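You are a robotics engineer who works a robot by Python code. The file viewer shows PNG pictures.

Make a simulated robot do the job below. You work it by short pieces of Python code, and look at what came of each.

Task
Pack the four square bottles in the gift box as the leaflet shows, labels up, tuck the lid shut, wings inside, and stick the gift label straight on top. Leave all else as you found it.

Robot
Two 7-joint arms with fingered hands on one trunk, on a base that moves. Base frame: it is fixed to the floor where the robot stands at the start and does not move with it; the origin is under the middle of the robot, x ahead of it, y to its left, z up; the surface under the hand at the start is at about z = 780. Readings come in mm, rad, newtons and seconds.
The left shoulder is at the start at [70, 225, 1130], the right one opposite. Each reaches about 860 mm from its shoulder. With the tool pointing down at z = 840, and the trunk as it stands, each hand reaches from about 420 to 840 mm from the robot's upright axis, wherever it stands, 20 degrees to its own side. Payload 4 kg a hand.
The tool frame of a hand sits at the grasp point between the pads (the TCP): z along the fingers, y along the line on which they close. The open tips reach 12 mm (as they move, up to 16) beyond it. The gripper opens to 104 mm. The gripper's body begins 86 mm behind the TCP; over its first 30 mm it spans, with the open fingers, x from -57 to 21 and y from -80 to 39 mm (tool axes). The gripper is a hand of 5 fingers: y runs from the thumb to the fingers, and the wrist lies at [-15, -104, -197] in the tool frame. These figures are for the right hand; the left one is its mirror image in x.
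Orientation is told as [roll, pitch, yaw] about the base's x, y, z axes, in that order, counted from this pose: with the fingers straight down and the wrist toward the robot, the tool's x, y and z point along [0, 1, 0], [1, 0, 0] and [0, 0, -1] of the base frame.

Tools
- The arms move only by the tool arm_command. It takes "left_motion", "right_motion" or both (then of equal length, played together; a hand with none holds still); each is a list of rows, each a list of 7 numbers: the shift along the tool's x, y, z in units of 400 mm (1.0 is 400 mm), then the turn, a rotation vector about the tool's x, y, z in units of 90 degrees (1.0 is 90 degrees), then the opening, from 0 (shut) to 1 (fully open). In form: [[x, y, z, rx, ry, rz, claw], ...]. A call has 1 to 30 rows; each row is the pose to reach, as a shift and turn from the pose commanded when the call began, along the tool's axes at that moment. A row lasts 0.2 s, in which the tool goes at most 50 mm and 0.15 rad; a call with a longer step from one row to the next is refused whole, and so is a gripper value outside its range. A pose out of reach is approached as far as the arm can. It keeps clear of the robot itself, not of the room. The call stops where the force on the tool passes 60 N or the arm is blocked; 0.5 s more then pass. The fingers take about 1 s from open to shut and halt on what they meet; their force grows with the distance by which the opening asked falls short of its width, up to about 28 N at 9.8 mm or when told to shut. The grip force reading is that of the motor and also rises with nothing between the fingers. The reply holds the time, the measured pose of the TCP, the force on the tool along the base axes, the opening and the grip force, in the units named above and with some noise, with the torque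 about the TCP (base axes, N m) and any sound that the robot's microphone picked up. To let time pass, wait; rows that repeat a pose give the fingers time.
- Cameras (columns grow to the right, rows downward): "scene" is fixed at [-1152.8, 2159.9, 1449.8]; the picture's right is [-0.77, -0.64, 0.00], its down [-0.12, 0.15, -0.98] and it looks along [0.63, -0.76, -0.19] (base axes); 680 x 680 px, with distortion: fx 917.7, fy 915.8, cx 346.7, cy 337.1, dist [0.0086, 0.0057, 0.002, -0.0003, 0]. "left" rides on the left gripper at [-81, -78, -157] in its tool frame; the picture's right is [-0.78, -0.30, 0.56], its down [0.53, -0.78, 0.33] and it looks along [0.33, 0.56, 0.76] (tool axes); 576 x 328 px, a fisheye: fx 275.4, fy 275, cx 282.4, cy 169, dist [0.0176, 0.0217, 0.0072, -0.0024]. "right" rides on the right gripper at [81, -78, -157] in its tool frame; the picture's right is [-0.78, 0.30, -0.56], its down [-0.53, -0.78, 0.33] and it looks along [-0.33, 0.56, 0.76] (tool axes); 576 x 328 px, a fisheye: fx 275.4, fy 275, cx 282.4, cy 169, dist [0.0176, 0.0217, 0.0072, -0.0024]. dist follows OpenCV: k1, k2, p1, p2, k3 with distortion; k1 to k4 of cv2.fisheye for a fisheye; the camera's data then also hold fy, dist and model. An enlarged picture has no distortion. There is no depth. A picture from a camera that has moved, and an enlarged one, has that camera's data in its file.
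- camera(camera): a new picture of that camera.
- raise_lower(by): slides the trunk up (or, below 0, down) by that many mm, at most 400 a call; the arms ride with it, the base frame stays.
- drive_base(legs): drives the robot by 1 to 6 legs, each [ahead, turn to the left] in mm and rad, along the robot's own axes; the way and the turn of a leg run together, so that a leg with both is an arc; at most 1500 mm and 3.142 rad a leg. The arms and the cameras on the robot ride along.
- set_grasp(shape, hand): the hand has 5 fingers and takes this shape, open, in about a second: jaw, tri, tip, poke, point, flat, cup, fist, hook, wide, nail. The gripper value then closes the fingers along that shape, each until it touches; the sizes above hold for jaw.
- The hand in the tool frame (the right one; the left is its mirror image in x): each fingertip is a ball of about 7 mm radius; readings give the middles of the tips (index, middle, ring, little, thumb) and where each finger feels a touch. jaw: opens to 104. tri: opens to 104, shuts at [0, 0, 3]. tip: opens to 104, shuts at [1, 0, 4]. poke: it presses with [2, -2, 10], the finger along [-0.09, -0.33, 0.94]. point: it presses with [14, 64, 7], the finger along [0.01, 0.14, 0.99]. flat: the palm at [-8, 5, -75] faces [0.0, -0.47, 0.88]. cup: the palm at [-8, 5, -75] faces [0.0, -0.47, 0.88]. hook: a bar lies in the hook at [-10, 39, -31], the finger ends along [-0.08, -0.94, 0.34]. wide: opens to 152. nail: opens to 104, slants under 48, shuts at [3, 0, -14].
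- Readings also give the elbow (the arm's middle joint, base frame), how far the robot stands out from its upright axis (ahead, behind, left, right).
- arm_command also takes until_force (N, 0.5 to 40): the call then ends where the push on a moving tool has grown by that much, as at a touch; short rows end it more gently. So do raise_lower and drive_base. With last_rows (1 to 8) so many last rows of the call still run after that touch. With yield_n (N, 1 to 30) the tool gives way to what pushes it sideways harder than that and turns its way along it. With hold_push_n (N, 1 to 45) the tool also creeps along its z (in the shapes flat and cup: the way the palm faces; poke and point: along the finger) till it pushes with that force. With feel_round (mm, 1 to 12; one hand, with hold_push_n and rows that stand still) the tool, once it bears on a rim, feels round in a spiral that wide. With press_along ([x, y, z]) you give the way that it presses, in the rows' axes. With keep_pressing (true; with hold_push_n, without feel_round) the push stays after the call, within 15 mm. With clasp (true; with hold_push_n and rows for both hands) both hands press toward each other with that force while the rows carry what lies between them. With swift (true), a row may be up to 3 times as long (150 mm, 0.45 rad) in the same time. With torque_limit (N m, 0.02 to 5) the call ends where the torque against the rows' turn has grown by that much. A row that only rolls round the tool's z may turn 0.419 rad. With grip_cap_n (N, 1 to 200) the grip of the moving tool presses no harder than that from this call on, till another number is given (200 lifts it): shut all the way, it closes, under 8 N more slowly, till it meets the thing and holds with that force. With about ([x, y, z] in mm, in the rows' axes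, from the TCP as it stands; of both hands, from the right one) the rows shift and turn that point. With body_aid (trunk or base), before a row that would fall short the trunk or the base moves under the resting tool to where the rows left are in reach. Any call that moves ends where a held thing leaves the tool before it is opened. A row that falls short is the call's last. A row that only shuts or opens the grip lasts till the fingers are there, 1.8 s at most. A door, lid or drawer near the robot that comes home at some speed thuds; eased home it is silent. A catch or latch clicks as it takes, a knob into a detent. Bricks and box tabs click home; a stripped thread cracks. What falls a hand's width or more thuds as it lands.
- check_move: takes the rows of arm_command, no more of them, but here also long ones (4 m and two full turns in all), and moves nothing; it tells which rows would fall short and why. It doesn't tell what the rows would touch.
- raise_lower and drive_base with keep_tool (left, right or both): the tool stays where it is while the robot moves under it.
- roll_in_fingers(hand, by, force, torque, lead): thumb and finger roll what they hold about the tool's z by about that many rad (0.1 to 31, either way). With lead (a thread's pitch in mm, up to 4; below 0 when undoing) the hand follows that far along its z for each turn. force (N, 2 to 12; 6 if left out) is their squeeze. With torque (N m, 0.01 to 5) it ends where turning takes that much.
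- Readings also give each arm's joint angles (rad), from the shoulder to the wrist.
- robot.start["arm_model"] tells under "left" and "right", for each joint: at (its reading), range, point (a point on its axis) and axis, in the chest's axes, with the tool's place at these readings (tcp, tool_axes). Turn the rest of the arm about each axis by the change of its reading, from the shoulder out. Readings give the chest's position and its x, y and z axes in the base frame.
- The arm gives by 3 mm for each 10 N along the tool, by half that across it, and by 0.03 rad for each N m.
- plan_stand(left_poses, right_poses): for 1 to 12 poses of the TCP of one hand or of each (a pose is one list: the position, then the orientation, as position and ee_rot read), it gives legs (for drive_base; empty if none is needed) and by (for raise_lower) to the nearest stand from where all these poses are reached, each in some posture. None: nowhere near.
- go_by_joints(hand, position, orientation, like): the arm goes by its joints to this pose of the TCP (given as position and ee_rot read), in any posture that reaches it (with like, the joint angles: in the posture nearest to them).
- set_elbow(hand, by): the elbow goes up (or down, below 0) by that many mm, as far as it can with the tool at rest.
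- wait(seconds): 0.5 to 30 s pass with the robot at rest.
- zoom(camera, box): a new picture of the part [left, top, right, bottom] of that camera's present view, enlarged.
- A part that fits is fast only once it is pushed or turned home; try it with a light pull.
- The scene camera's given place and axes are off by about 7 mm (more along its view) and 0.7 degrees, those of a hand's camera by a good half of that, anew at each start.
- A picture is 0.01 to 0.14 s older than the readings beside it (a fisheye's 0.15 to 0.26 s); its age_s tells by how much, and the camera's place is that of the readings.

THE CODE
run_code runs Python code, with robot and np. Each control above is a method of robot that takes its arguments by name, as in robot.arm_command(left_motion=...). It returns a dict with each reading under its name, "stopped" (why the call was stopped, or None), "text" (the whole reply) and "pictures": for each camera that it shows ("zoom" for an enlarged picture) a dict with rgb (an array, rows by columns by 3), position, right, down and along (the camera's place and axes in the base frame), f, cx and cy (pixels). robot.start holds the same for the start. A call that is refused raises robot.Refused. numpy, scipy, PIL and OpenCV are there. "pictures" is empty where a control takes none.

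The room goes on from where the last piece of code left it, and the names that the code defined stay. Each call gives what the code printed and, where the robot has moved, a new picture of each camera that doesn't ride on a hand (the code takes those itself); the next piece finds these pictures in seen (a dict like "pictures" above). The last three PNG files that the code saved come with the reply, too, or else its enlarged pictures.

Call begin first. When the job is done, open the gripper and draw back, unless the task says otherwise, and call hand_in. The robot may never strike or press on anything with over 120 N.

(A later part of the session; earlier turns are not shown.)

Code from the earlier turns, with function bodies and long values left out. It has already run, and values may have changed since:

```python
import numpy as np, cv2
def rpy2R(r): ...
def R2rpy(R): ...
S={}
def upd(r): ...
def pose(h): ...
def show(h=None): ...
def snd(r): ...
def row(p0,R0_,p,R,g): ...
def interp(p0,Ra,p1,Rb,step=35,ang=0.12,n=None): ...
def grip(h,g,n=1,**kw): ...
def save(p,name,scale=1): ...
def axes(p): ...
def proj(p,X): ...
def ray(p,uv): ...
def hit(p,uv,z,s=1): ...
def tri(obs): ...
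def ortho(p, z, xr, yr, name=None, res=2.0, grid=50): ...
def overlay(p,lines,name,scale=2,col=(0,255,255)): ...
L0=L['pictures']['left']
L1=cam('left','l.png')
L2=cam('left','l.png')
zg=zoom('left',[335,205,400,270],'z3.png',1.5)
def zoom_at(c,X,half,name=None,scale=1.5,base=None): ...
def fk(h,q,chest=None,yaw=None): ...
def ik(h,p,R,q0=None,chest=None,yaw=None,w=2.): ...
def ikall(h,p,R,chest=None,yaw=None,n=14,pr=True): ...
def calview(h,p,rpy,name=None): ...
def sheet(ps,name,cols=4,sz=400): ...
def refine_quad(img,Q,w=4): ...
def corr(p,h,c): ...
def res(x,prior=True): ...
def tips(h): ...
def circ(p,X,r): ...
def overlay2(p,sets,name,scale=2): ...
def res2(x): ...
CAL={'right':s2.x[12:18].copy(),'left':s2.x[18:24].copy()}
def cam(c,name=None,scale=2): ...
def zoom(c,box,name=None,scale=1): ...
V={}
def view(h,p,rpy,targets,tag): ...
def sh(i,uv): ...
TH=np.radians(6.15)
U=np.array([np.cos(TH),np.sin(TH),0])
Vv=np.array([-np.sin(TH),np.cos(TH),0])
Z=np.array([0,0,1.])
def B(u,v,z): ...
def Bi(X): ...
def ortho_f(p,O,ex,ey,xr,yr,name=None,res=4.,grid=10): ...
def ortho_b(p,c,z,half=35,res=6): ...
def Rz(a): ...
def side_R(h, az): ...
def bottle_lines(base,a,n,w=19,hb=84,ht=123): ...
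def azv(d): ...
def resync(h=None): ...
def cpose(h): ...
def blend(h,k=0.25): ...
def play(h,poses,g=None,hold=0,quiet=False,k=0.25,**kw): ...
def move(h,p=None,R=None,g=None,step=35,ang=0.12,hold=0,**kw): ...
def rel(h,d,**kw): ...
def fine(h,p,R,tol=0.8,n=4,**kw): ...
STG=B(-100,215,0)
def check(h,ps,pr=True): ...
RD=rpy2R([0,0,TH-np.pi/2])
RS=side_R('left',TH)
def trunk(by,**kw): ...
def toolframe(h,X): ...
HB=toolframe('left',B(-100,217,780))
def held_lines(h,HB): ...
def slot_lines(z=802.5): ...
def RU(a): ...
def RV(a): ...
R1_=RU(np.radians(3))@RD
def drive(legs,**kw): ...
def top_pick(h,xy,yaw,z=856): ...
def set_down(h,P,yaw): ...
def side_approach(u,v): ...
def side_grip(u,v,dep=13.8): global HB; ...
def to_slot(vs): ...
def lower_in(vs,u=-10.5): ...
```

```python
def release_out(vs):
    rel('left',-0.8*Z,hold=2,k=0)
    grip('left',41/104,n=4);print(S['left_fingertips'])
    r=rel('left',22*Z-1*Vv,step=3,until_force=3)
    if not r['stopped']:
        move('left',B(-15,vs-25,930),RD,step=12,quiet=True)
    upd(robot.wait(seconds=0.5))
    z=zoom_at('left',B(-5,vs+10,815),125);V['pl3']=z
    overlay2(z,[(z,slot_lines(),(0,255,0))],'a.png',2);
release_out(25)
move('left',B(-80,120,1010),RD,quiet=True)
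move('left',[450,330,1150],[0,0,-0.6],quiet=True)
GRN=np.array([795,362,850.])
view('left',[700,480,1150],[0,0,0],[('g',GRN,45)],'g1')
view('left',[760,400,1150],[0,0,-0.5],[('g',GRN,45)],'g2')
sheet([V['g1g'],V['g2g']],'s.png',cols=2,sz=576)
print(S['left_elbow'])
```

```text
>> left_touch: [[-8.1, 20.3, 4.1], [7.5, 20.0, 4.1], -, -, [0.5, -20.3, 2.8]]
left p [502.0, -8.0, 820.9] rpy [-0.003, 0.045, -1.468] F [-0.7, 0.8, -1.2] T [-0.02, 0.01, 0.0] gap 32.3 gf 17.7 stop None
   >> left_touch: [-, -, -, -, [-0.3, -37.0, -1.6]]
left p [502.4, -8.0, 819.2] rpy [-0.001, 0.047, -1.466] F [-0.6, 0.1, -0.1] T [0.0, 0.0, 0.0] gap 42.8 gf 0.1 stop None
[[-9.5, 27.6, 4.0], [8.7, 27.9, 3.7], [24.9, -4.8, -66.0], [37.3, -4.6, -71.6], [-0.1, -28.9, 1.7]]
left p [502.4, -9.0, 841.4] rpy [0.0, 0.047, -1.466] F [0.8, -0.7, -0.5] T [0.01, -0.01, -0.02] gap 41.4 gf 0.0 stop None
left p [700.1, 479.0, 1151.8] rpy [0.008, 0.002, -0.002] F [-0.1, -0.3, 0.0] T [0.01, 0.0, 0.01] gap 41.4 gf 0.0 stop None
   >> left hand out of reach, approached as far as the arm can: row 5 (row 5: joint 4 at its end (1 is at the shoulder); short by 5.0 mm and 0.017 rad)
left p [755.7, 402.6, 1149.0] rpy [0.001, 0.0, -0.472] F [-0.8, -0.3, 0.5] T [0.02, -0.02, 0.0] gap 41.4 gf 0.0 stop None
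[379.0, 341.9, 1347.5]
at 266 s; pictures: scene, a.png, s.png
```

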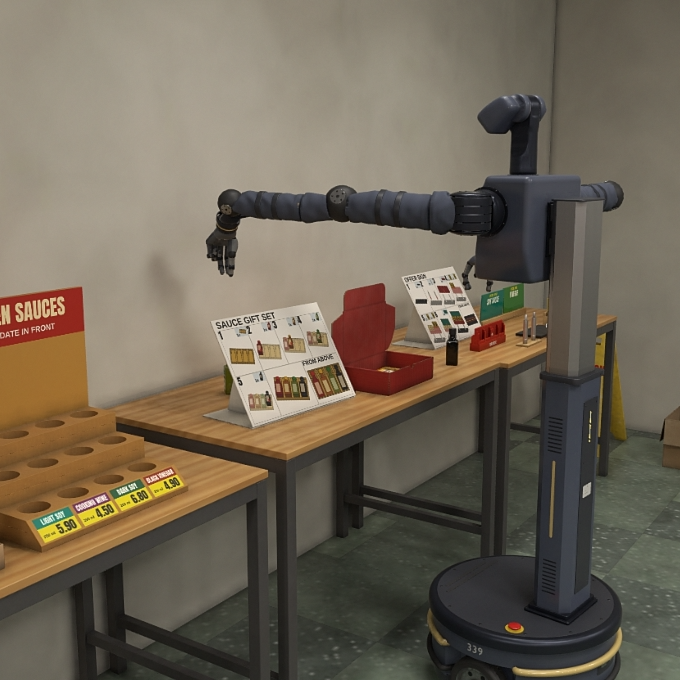

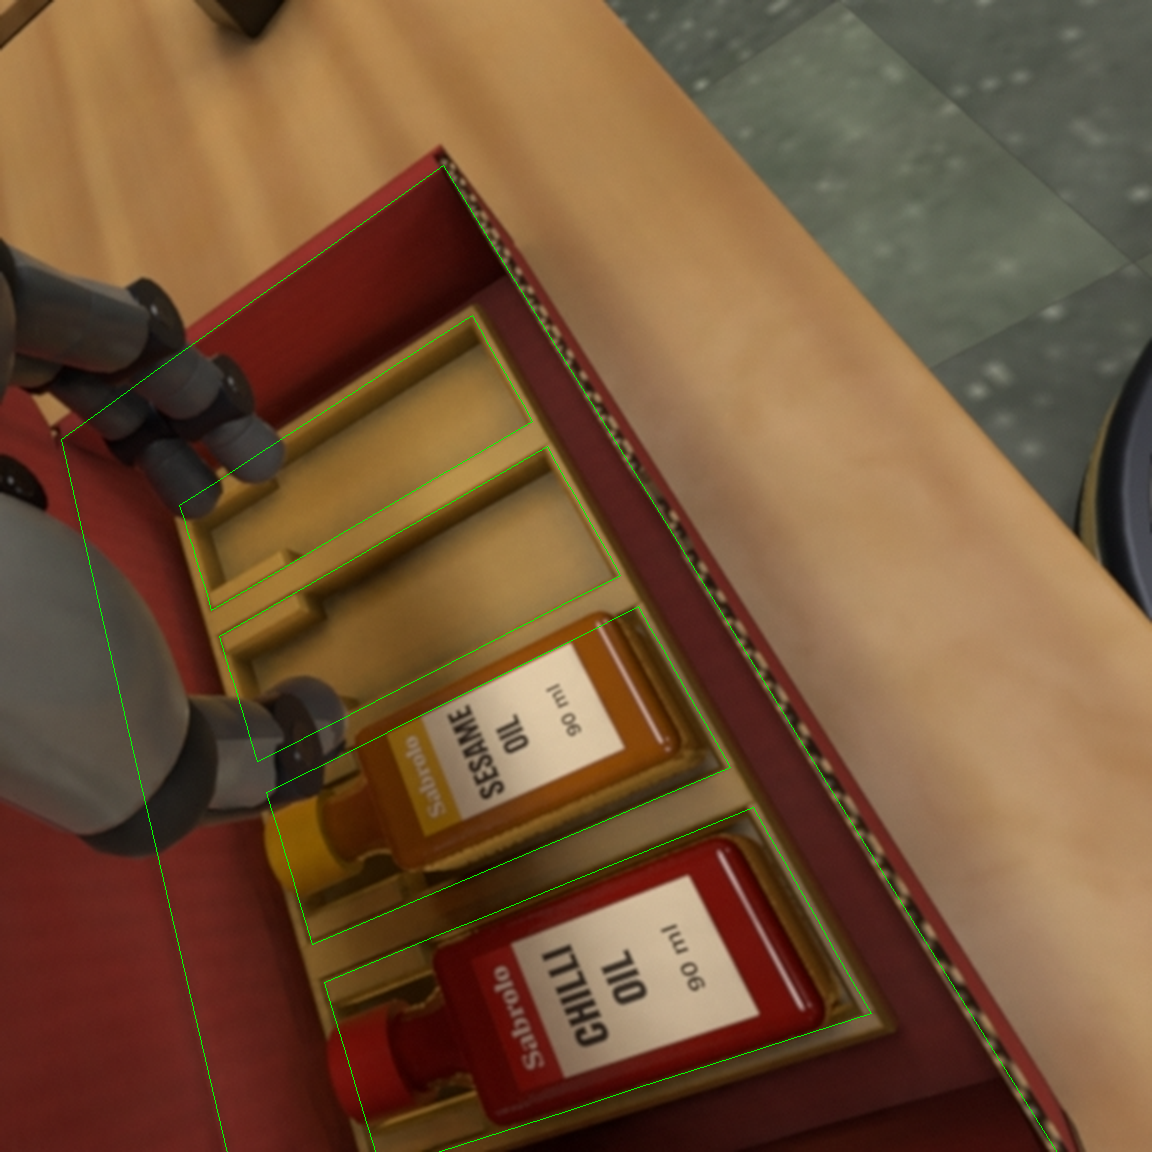

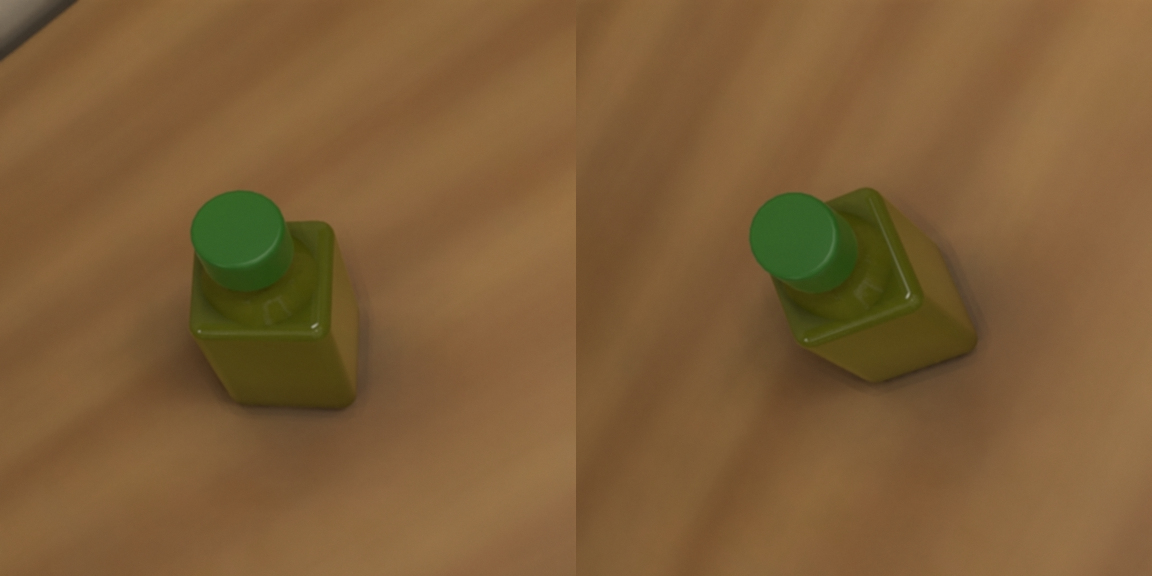

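```python
zgc=corr(zg,'left',CAL['left'])
G,e=tri([(V['g1g'],(238,228)),(V['g2g'],(794-576,236)),(zgc,(250,338),1.5)]);print(G,e)
print(hit(V['g1g'],(238,228),903),hit(V['g2g'],(794-576,236),903),hit(zgc,(250,338),903,1.5))
sheet([ortho_b(V['g1g'],G,862),ortho_b(V['g2g'],G,862),ortho_b(zgc,G,862)],'s.png',cols=3,sz=420)
z=zoom('scene',[205,355,255,405],'a.png',1)
# scene camera calibration from known points
SC=seen['scene']
```

```text
[796.44 360.93 897.9 ] [0.97 1.33 0.38]
[795.29 361.1  903.  ] [793.24 361.4  903.  ] [795.31 359.52 903.  ]
at 266 s; pictures: s.png, a.png
```

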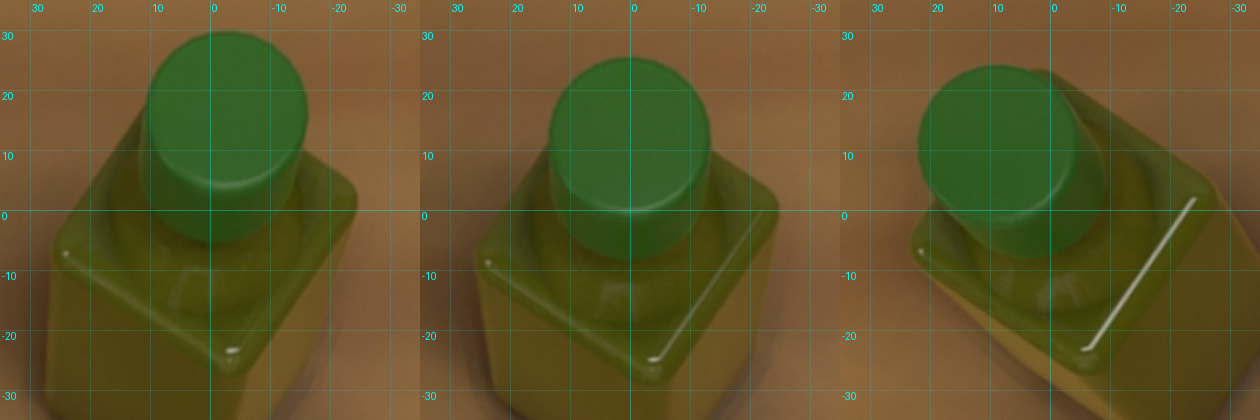

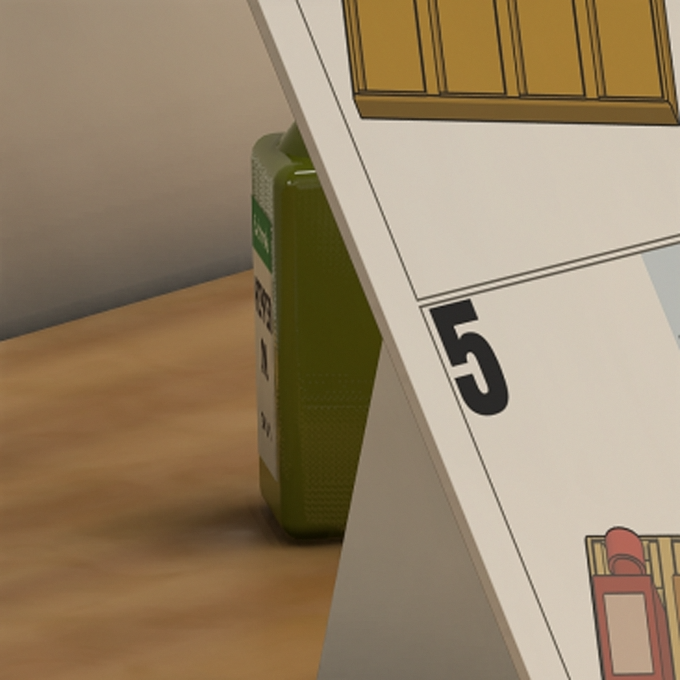

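```python
L2c=corr(L2,'left',CAL['left'])
print('leaflet plate back corner',hit(L2c,(975,487),782,2),'top right',tri([(corr(L0,'left',CAL['left']),(466,83),2),(corr(L1,'left',CAL['left']),(612,222),2),(L2c,(1068,501),2)]))
move('left',[520,380,1160],[0,0,np.radians(-35)],g=62/104,quiet=True)
check('left',[([450,300,1100],[0,0,0.5]),(STG+[0,0,985],[0,0,TH+np.pi/2]),(STG+[0,0,856],[0,0,TH+np.pi/2]),(STG+[0,0,985],[0,0,TH+np.pi/2])]);
move('right',[400,-380,1130],[0,0,0],quiet=True)
drive([[200,0]])
trunk(30)
yg=np.radians(-35)
move('left',[795,360.5,1100],[0,0,yg],step=20)
def fore_clear(h='left',q=None):
    _,_,pts=fk(h,S[h+'_joint angles'] if q is None else q)
    P=np.linspace(pts[3],pts[5],40)
    d=np.hypot(P[:,0]-630,P[:,2]-1042)
    print('elbow',pts[3].round(),'wrist',pts[5].round(),'axis-to-leaflet-top',d.min().round(),'at',P[d.argmin()].round())
    return d.min()
fore_clear()
r=upd(robot.set_elbow(hand='left',by=120));resync();fore_clear();print(S['left_joint angles'])
q=np.array(S['left_joint angles'])
for zz in(1050,1000,950,900,856):
    q,e=ik('left',np.array([795,360.5,zz]),[0,0,yg],q);print(zz,round(e,1),q,end=' ');fore_clear('left',q)
```

```text
leaflet plate back corner [672.77 158.41 782.  ] top right (array([ 636.01,  161.29, 1046.05]), array([1.62, 1.11, 1.17]))
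left hand would fall short: row 2, 3, 4 (row 2: joint 6, 7 at its end (1 is at the shoulder); short by 33.0 mm and 0.209 rad; another posture of the arm reaches the last pose; with body_aid the robot looks for a place from which the rows are in reach)
robot [203.9, -3.4, -0.003] [200.2, 0.2, 1333.3]
chest [204.6, 0.0, 1362.2]
left p [796.3, 358.6, 1100.3] rpy [-0.002, -0.003, -0.612] F [0.3, 1.5, 0.2] T [0.01, -0.01, 0.0] gap 60.5 gf 0.1 stop None
elbow [ 429.  463. 1192.] wrist [ 719.  432. 1298.] axis-to-leaflet-top 210.0 at [ 555.  449. 1238.]
elbow [ 421.  517. 1311.] wrist [ 720.  431. 1299.] axis-to-leaflet-top 260.0 at [ 643.  453. 1302.]
[1.197, 1.143, -1.25, 1.506, 1.62, -0.922, -0.34]
1050 0.0 [ 1.11  1.12 -1.28  1.46  1.62 -0.81 -0.39] elbow [ 422.  513. 1295.] wrist [ 718.  433. 1247.] axis-to-leaflet-top 217.0 at [ 665.  447. 1256.]
1000 0.0 [ 1.03  1.08 -1.29  1.39  1.63 -0.72 -0.45] elbow [ 427.  506. 1277.] wrist [ 718.  433. 1197.] axis-to-leaflet-top 173.0 at [ 673.  444. 1210.]
950 0.0 [ 0.95  1.01 -1.3   1.3   1.66 -0.64 -0.54] elbow [ 433.  494. 1255.] wrist [ 718.  433. 1147.] axis-to-leaflet-top 130.0 at [ 674.  442. 1164.]
900 0.0 [ 0.87  0.93 -1.28  1.16  1.72 -0.58 -0.67] elbow [ 440.  478. 1229.] wrist [ 718.  433. 1097.] axis-to-leaflet-top 88.0 at [ 668.  441. 1121.]
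856 0.0 [ 0.8   0.84 -1.24  1.02  1.8  -0.55 -0.82] elbow [ 447.  458. 1203.] wrist [ 718.  433. 1053.] axis-to-leaflet-top 52.0 at [ 655.  438. 1088.]
at 276 s; pictures: scene
```

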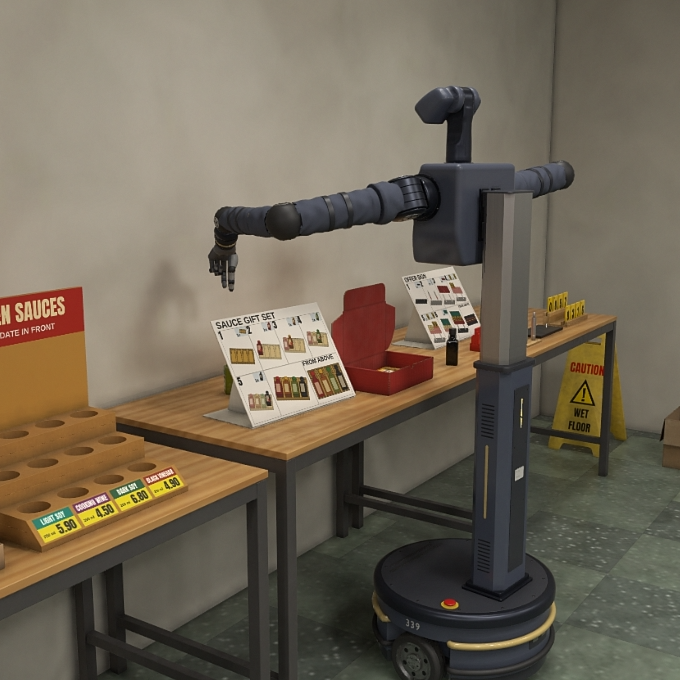

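```python
yg=np.radians(-65)
move('left',[795,360.5,1060],[0,0,yg],g=52/104,step=20,quiet=True)
r=upd(robot.set_elbow(hand='left',by=80));resync();fore_clear()
for zz in(1010,970,935):
    r=move('left',[795,360.5,zz],[0,0,yg],step=12,until_force=4,quiet=True)
    if r['stopped'] or fore_clear()<85: break
show('left')
upd(robot.wait(seconds=0.5))
z=zoom_at('left',[795,360.5,880],90)
overlay2(z,[(z,bottle_lines([795,360.5,780],Z,azv(55)),(0,255,255))],'a.png',2);V['g3']=z
zoom_at('scene',[700,400,1040],70,'b.png',1.2);
```

```text
elbow [ 474.  489. 1367.] wrist [ 764.  463. 1258.] axis-to-leaflet-top 249.0 at [ 719.  467. 1275.]
elbow [ 481.  480. 1335.] wrist [ 763.  461. 1206.] axis-to-leaflet-top 205.0 at [ 712.  465. 1230.]
elbow [ 487.  472. 1307.] wrist [ 764.  463. 1167.] axis-to-leaflet-top 172.0 at [ 707.  465. 1195.]
elbow [ 493.  460. 1284.] wrist [ 764.  463. 1133.] axis-to-leaflet-top 144.0 at [ 701.  462. 1168.]
left p [795.1, 361.1, 934.9] rpy [-0.002, -0.003, -1.132] F [0.1, -0.9, -0.3] T [-0.03, 0.0, 0.01] gap 51.9 gf 0.1 stop None
at 286 s; pictures: scene, a.png, b.png
```

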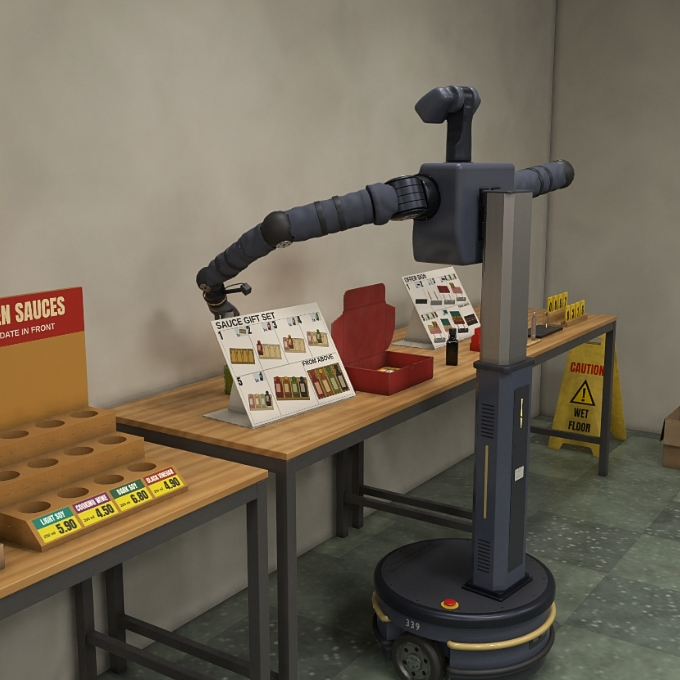

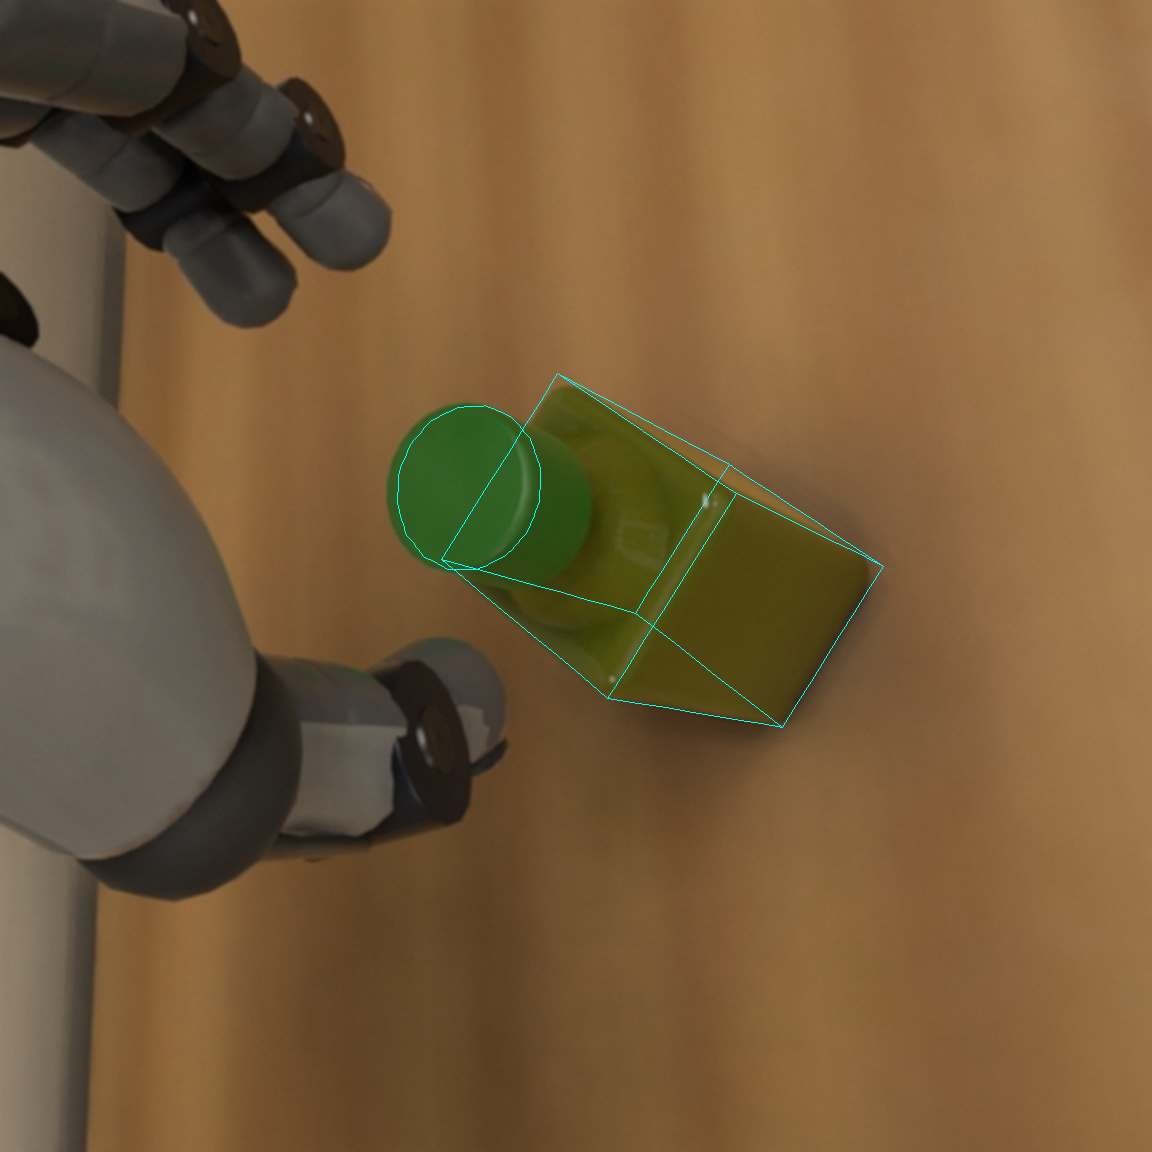

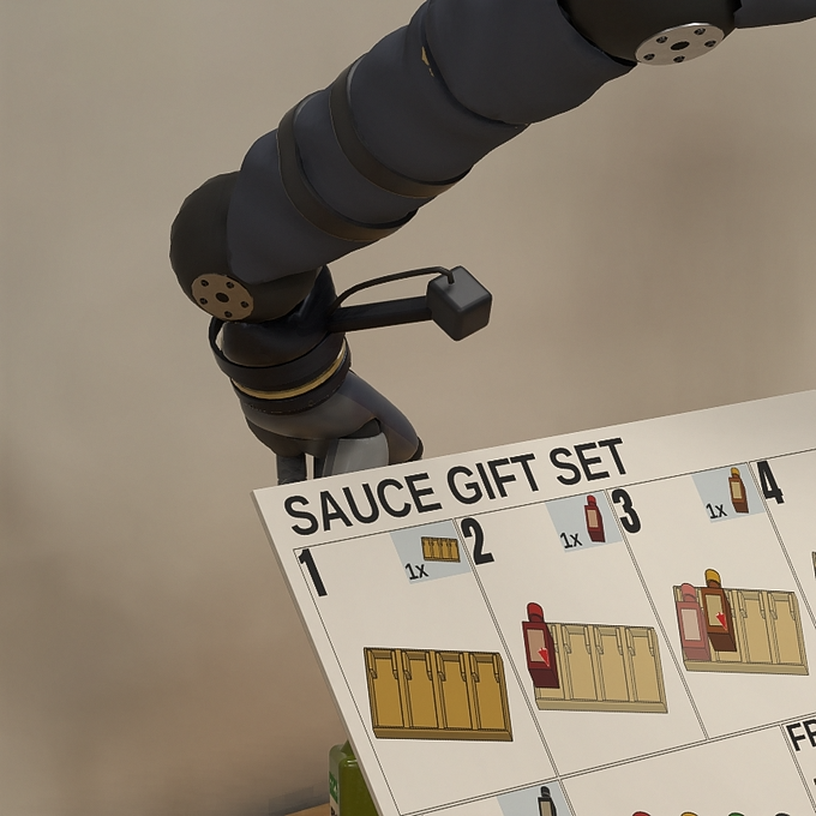

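```python
pg=np.array([795.3,360.8,896.5])
r=move('left',pg,[0,0,yg],step=5,until_force=4);fore_clear()
if not r['stopped']:
    fine('left',pg,[0,0,yg],n=2,tol=1.2)
    grip('left',32/104,n=2)
    r=grip('left',0,n=2,grip_cap_n=14);print(S['left_fingertips'])
    S['zg']=pose('left')[0][2];GB=toolframe('left',[795.3,360.8,780]);print(GB)
    rel('left',[0,0,25],step=5,hold=3)
    z=zoom_at('left',pose('left')[0]+[0,0,-30],90)
    p,Rr=pose('left')
    overlay2(z,[(z,bottle_lines(p+Rr@GB,Z,azv(55)),(0,255,255))],'a.png',2)
```

```text
left p [795.4, 363.3, 895.6] rpy [-0.004, -0.003, -1.134] F [1.1, 1.4, 0.3] T [-0.02, 0.02, 0.0] gap 51.9 gf 0.2 stop None
elbow [ 499.  441. 1252.] wrist [ 765.  464. 1093.] axis-to-leaflet-top 113.0 at [ 690.  457. 1138.]
left p [795.2, 360.6, 897.0] rpy [0.005, 0.001, -1.133] F [0.3, -0.1, 0.2] T [-0.02, -0.02, 0.03] gap 51.9 gf 0.0 stop None
   err [-0.1 -0.2  0.5] [ 3.02 -4.11  1.46]
left p [795.3, 360.5, 897.2] rpy [0.005, 0.001, -1.133] F [-0.4, 0.6, 0.3] T [-0.01, -0.04, -0.01] gap 32.4 gf 0.0 stop None
   >> left_touch: [[-5.6, 10.2, 4.7], [8.2, 12.1, 4.9], -, -, [1.0, -12.6, 2.6]]
left p [795.2, 360.5, 897.2] rpy [0.005, 0.001, -1.133] F [0.1, 0.2, 0.1] T [0.0, 0.0, 0.01] gap 17.7 gf 10.3 stop None
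[[-8.5, 14.2, 3.9], [8.5, 16.0, 2.9], [24.7, -7.2, -59.0], [36.2, -7.8, -64.9], [0.0, -17.4, 3.4]]
[ -0.37  -0.11 117.2 ]
   >> left_touch: [[-6.2, 9.2, 3.8], [8.2, 11.0, 3.5], -, -, [0.9, -12.9, 3.8]]
left p [796.0, 360.0, 921.4] rpy [0.005, 0.001, -1.133] F [0.4, 0.0, -2.4] T [0.01, 0.0, 0.01] gap 16.2 gf 14.0 stop None
at 293 s; pictures: scene, a.png
```

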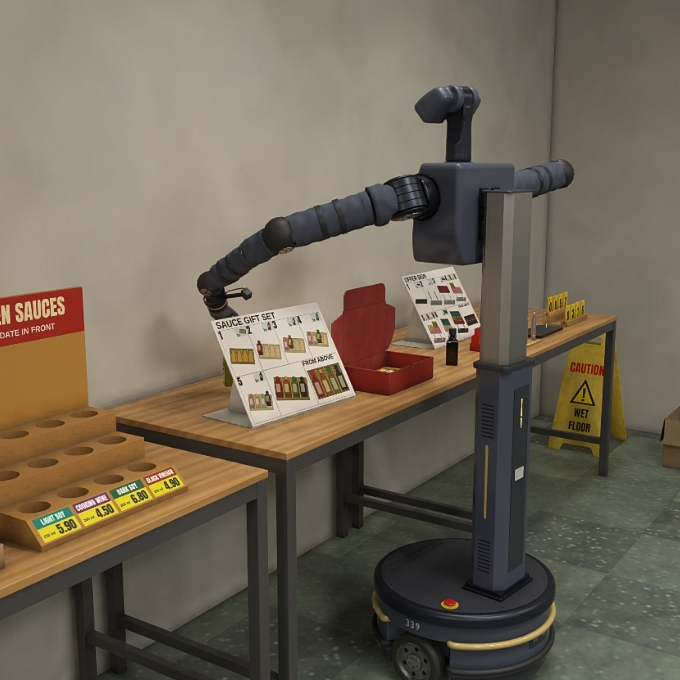

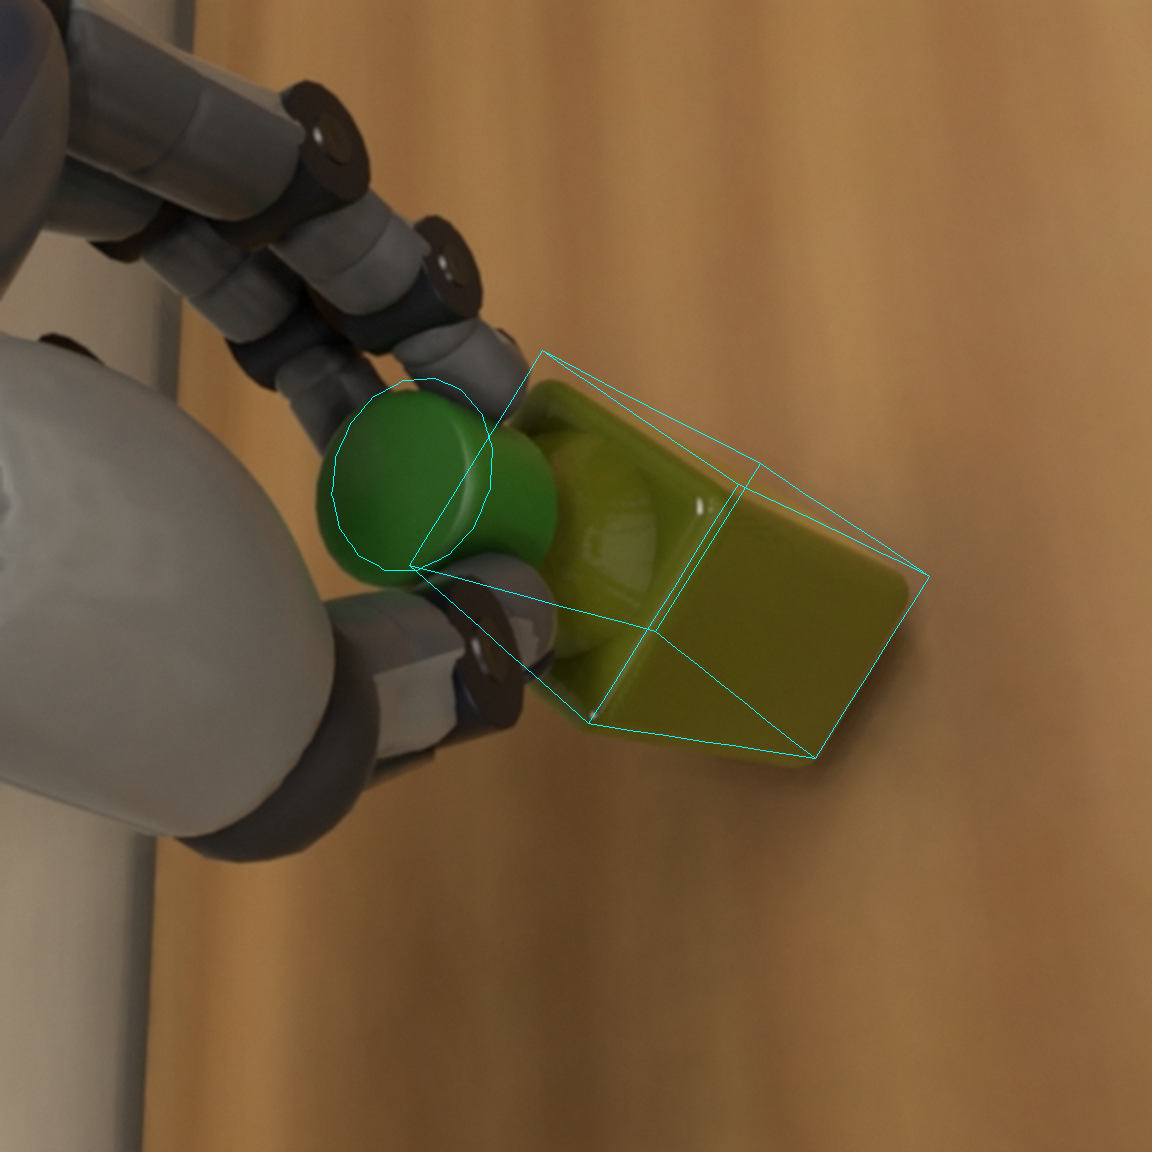

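```python
r=move('left',[795,360.5,1205],[0,0,yg],step=15,quiet=True)
r=move('left',[690,330,1205],[0,0,np.radians(-30)],step=15,ang=0.06)
drive([[-200,0]])
trunk(-30)
show('left');print(S['left_joint angles'])
ys=yg+np.radians(186.15-55)
print(np.degrees(ys))
for P in (STG,B(-100,260,0),B(-100,300,0)):
    check('left',[([430,280,1100],[0,0,0.0]),(P+[0,0,1000],[0,0,0.3]),(P+[0,0,960],[0,0,ys]),(P+[0,0,895],[0,0,ys]),(P+[0,0,990],[0,0,ys])]);
```

```text
>> left_touch: [[-6.8, 9.4, 3.8], [7.9, 11.7, 4.2], -, -, [1.1, -12.5, 3.5]]
left p [689.0, 328.3, 1206.2] rpy [0.0, -0.002, -0.529] F [0.2, 0.2, -1.8] T [-0.01, 0.01, 0.0] gap 16.1 gf 14.1 stop None
   >> left_touch: [[-5.9, 8.9, 4.0], [8.3, 11.0, 2.8], -, -, [1.3, -12.4, 3.1]]
robot [10.4, 0.0, -0.001] [8.3, 1.6, 1365.7]
   >> left_touch: [[-5.9, 8.9, 3.4], [7.3, 10.4, 3.3], -, -, [1.4, -12.3, 2.6]]
chest [7.7, 1.0, 1337.3]
left p [493.3, 327.9, 1175.6] rpy [-0.001, -0.001, -0.532] F [0.4, -0.2, -1.6] T [0.0, -0.02, -0.04] gap 15.6 gf 14.3 stop None
[1.866, 1.435, -1.777, 2.021, 1.602, -0.986, 0.07]
66.15
every row is in reach
every row is in reach
every row is in reach
at 303 s; pictures: scene
```

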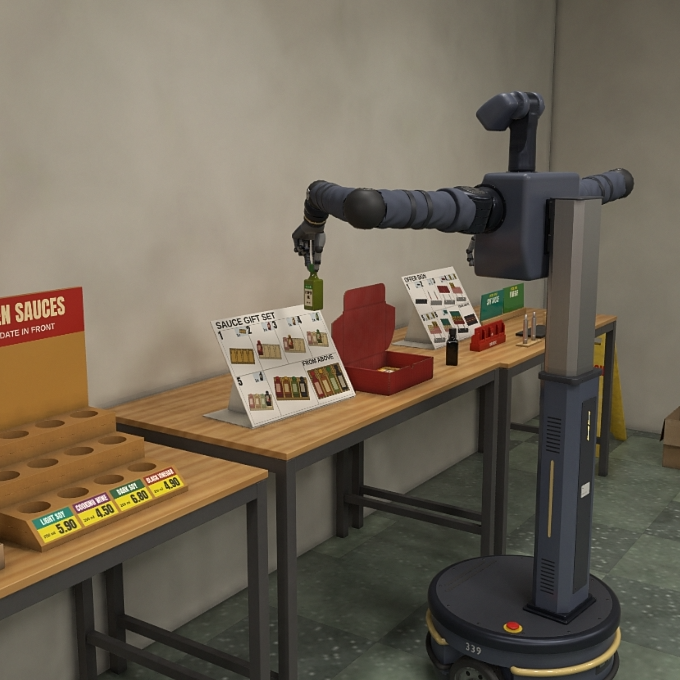

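```python
move('left',[430,280,1100],[0,0,0.0],step=18,ang=0.07,quiet=True)
move('left',STG+[0,0,1000],[0,0,0.3],step=18,ang=0.07,quiet=True)
move('left',STG+[0,0,960],[0,0,ys],step=18,ang=0.07,quiet=True)
h='left';P=STG
move(h,P+[0,0,S['zg']+16],[0,0,ys],step=12,hold=1,quiet=True)
fine(h,P+[0,0,S['zg']+10],[0,0,ys],n=2,tol=1.2)
zoom_at('scene',STG+[0,0,860],40,'b.png',1.2);
r=move(h,P+[0,0,S['zg']-5],[0,0,ys],step=1.5,until_force=3)
if r['stopped']:
    rel(h,[0,0,-1.0],hold=2,k=0)
    grip(h,28/104,n=3)
    grip(h,62/104,n=3)
    rel(h,[0,0,55],step=12,quiet=True)
upd(robot.wait(seconds=0.5))
z=zoom_at('left',STG+[0,0,850],90)
overlay2(z,[(z,bottle_lines(STG+[0,0,780],Z,-U),(0,255,255))],'a.png',2);
V['stg1']=z
```

```text
left p [391.4, 171.5, 908.0] rpy [-0.005, 0.003, 1.154] F [0.0, -0.2, -1.7] T [0.02, 0.02, 0.03] gap 16.5 gf 14.3 stop None
   err [-0.97  0.6   0.8 ] [-4.77 -3.36 -0.53]
   >> left_touch: [[-5.9, 8.4, 3.6], [7.0, 10.2, 3.5], -, -, [1.5, -12.9, 2.6]]
   >> stopped in row 10 (left hand): the force on the tool changed by as much as was asked; the commanded pose now lies on the row's line, as far along as the tool got
left p [390.7, 170.3, 897.7] rpy [-0.005, 0.003, 1.154] F [-0.6, 0.3, -1.9] T [-0.02, 0.0, 0.01] gap 15.6 gf 14.3 stop stopped in row 10 (left hand): the force on the tool changed by as much as was asked; the commanded pose now lies on the row's line, as far along as the tool got
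   >> left_touch: [[-6.8, 8.9, 3.4], [7.6, 11.2, 3.1], -, -, [0.7, -13.3, 3.3]]
left p [390.6, 170.2, 897.5] rpy [-0.005, 0.003, 1.154] F [-0.4, -0.2, 0.2] T [0.0, 0.02, 0.02] gap 15.6 gf 13.8 stop None
left p [391.5, 170.9, 897.5] rpy [-0.005, 0.003, 1.154] F [-0.2, 0.1, -0.5] T [-0.04, -0.02, -0.01] gap 28.7 gf 0.1 stop None
left p [391.5, 171.0, 897.5] rpy [-0.005, 0.003, 1.154] F [-0.6, 0.0, 0.2] T [0.01, 0.01, 0.01] gap 61.4 gf 0.2 stop None
at 321 s; pictures: scene, b.png, a.png
```

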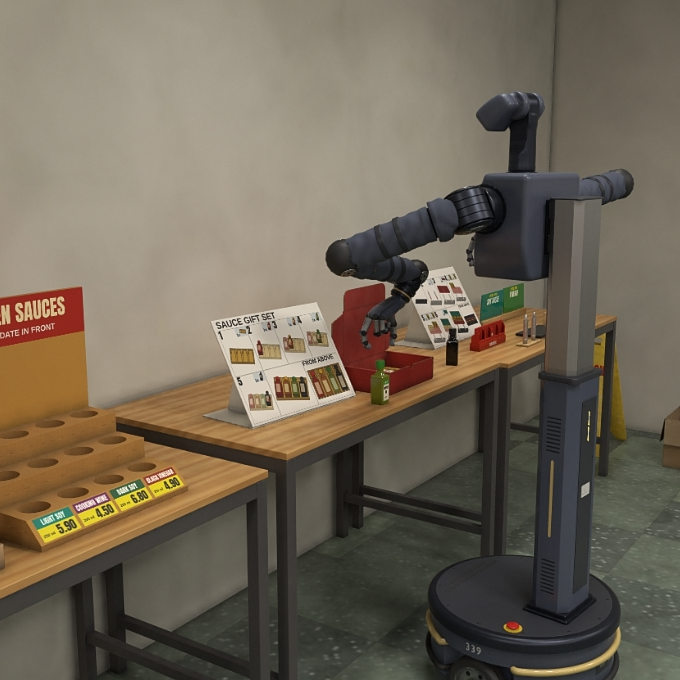

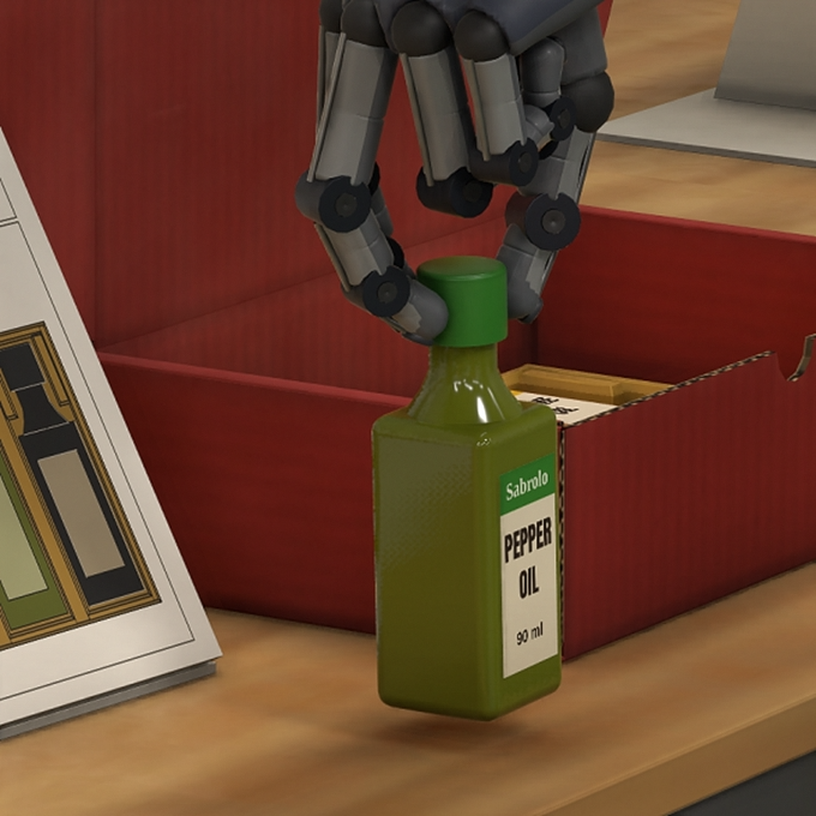

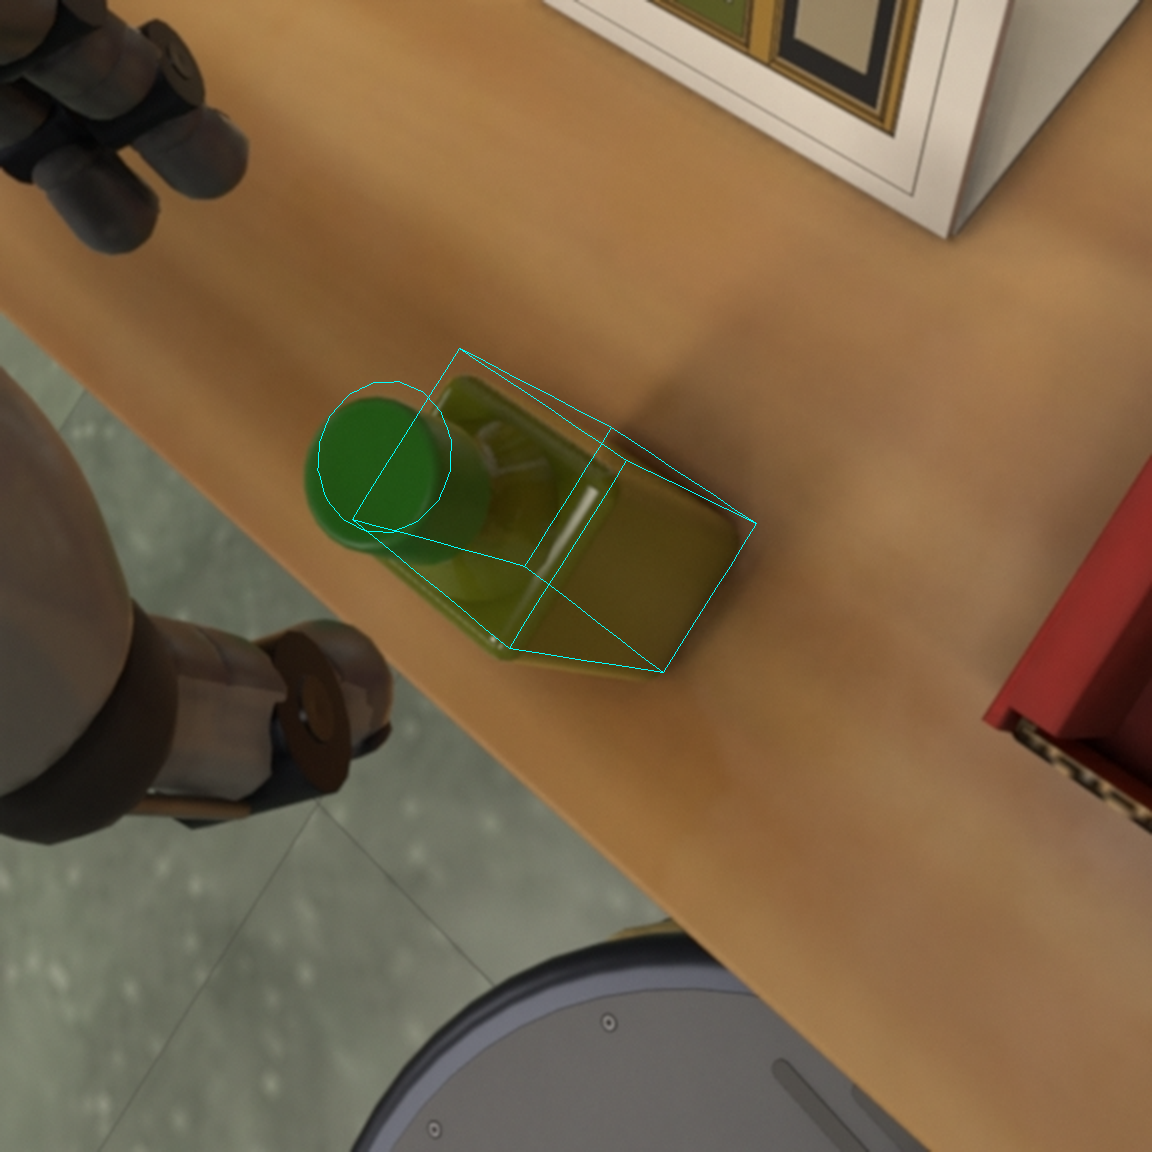

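```python
move('left',STG+[10,20,1000],[0,0,0.3],quiet=True)
move('left',B(-140,217,1000),RD,g=62/104)
print(S['left_joint angles'],S['left_elbow'])
side_approach(-103.5,215.5)
```

```text
left p [353.9, 169.5, 1000.1] rpy [-0.002, -0.001, -1.461] F [-0.3, 1.3, -0.7] T [0.01, -0.01, 0.0] gap 61.4 gf 0.0 stop None
[1.604, 1.173, -2.138, 2.238, 1.604, -0.559, -0.581] [223.9, 526.4, 1330.2]
every row is in reach
left p [342.2, 166.7, 841.4] rpy [1.574, 0.005, -1.463] F [-0.6, 0.7, -0.1] T [0.01, 0.0, 0.01] gap 61.4 gf 0.1 stop None
at 333 s; pictures: scene, a.png
```

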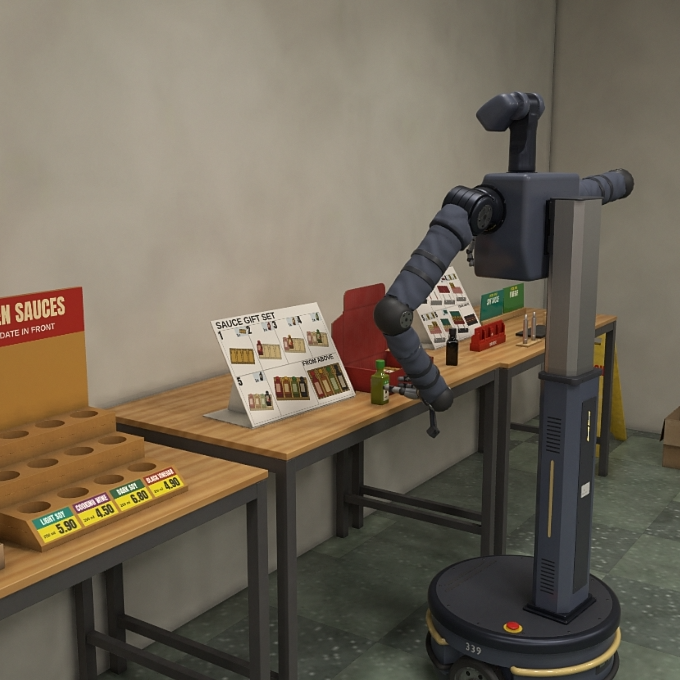

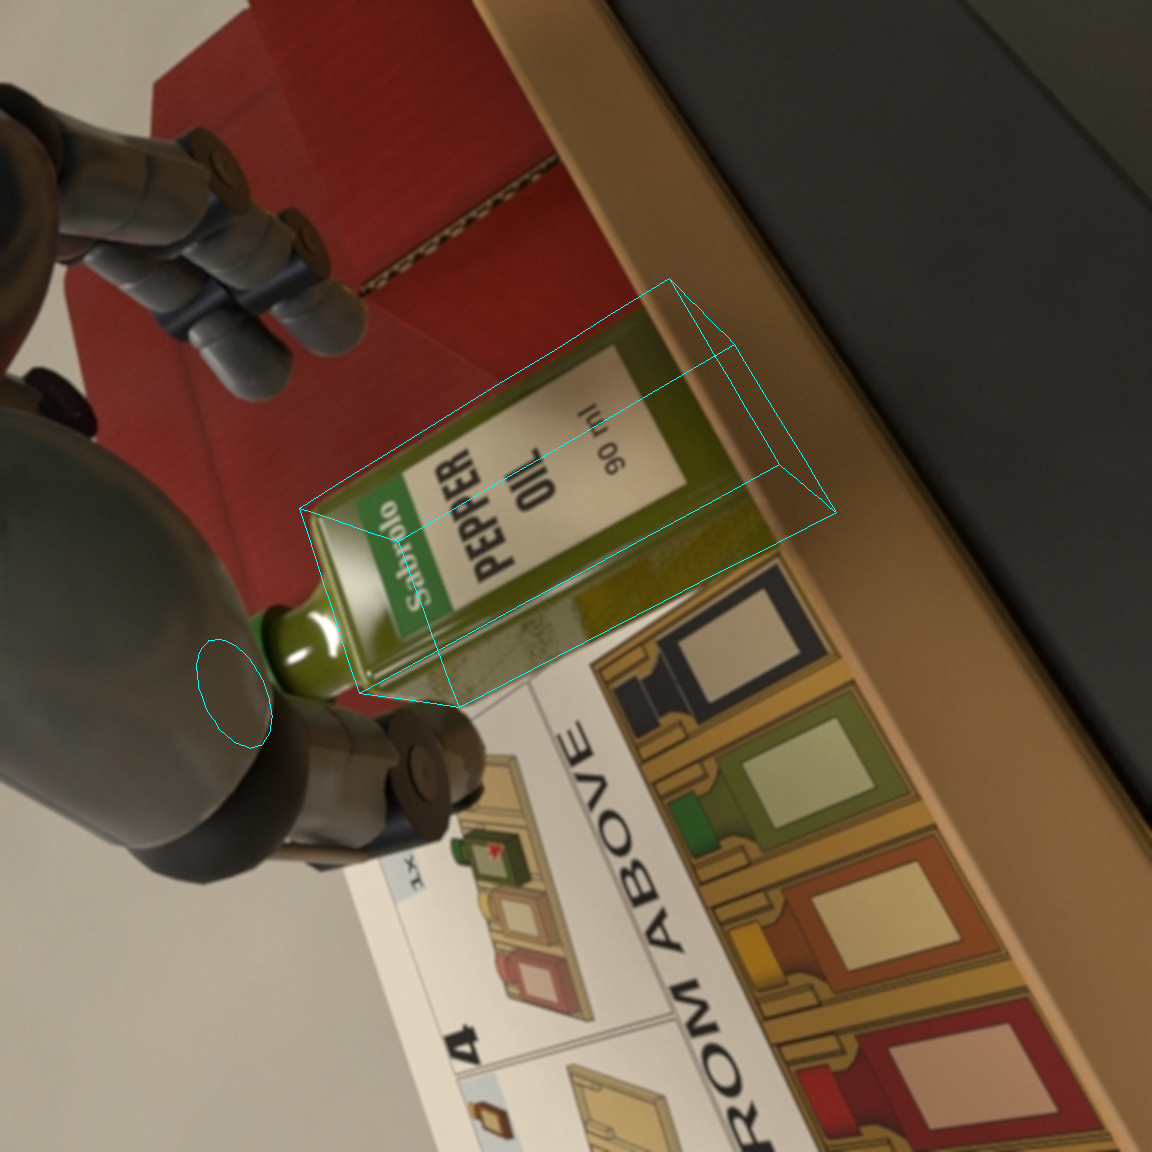

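```python
side_grip(-103.5,215.8)
to_slot(-29.5)
print(S['left_joint angles'],S['left_elbow'])
```

```text
left p [375.7, 169.1, 826.9] rpy [1.566, 0.0, -1.461] F [-0.2, 0.4, 0.1] T [0.0, -0.01, 0.0] gap 61.4 gf 0.1 stop None
left p [376.2, 169.5, 826.1] rpy [1.575, -0.01, -1.465] F [-0.3, -0.2, 0.3] T [-0.02, 0.01, 0.0] gap 61.4 gf 0.0 stop None
   err [ 1.11 -0.34 -0.9 ] [-9.5  -5.24 -1.52]
left p [376.0, 169.7, 826.3] rpy [1.574, -0.006, -1.465] F [-0.4, -0.5, -1.2] T [-0.05, -0.03, -0.02] gap 46.1 gf 0.0 stop None
   >> left_touch: [[-8.8, 20.6, 4.2], [9.1, 20.5, 4.1], -, -, [-0.2, -20.1, 3.7]]
left p [376.1, 169.5, 826.3] rpy [1.574, -0.006, -1.465] F [0.4, -0.8, 0.4] T [-0.01, 0.01, -0.01] gap 34.4 gf 18.3 stop None
HB [-46.34  -0.75  12.68]
   >> left_touch: [[-8.7, 20.2, 3.9], [9.4, 20.1, 3.9], -, -, [-0.9, -19.7, 3.3]]
left p [376.1, 170.8, 856.3] rpy [1.572, -0.005, -1.467] F [0.0, 1.2, -2.4] T [0.0, 0.0, 0.0] gap 34.2 gf 17.5 stop None
every row is in reach
   >> left_touch: [[-8.1, 19.5, 3.2], [8.5, 20.0, 3.5], -, -, [0.3, -20.3, 2.7]]
left p [507.7, -62.1, 875.2] rpy [0.007, 0.002, -1.466] F [-0.4, -0.4, -1.6] T [-0.01, 0.03, -0.01] gap 34.4 gf 18.3 stop None
[1.164, 0.264, -1.803, 1.279, 1.646, -0.56, -0.595] [375.8, 288.2, 1203.9]
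at 350 s; pictures: scene, a.png, b.png
```

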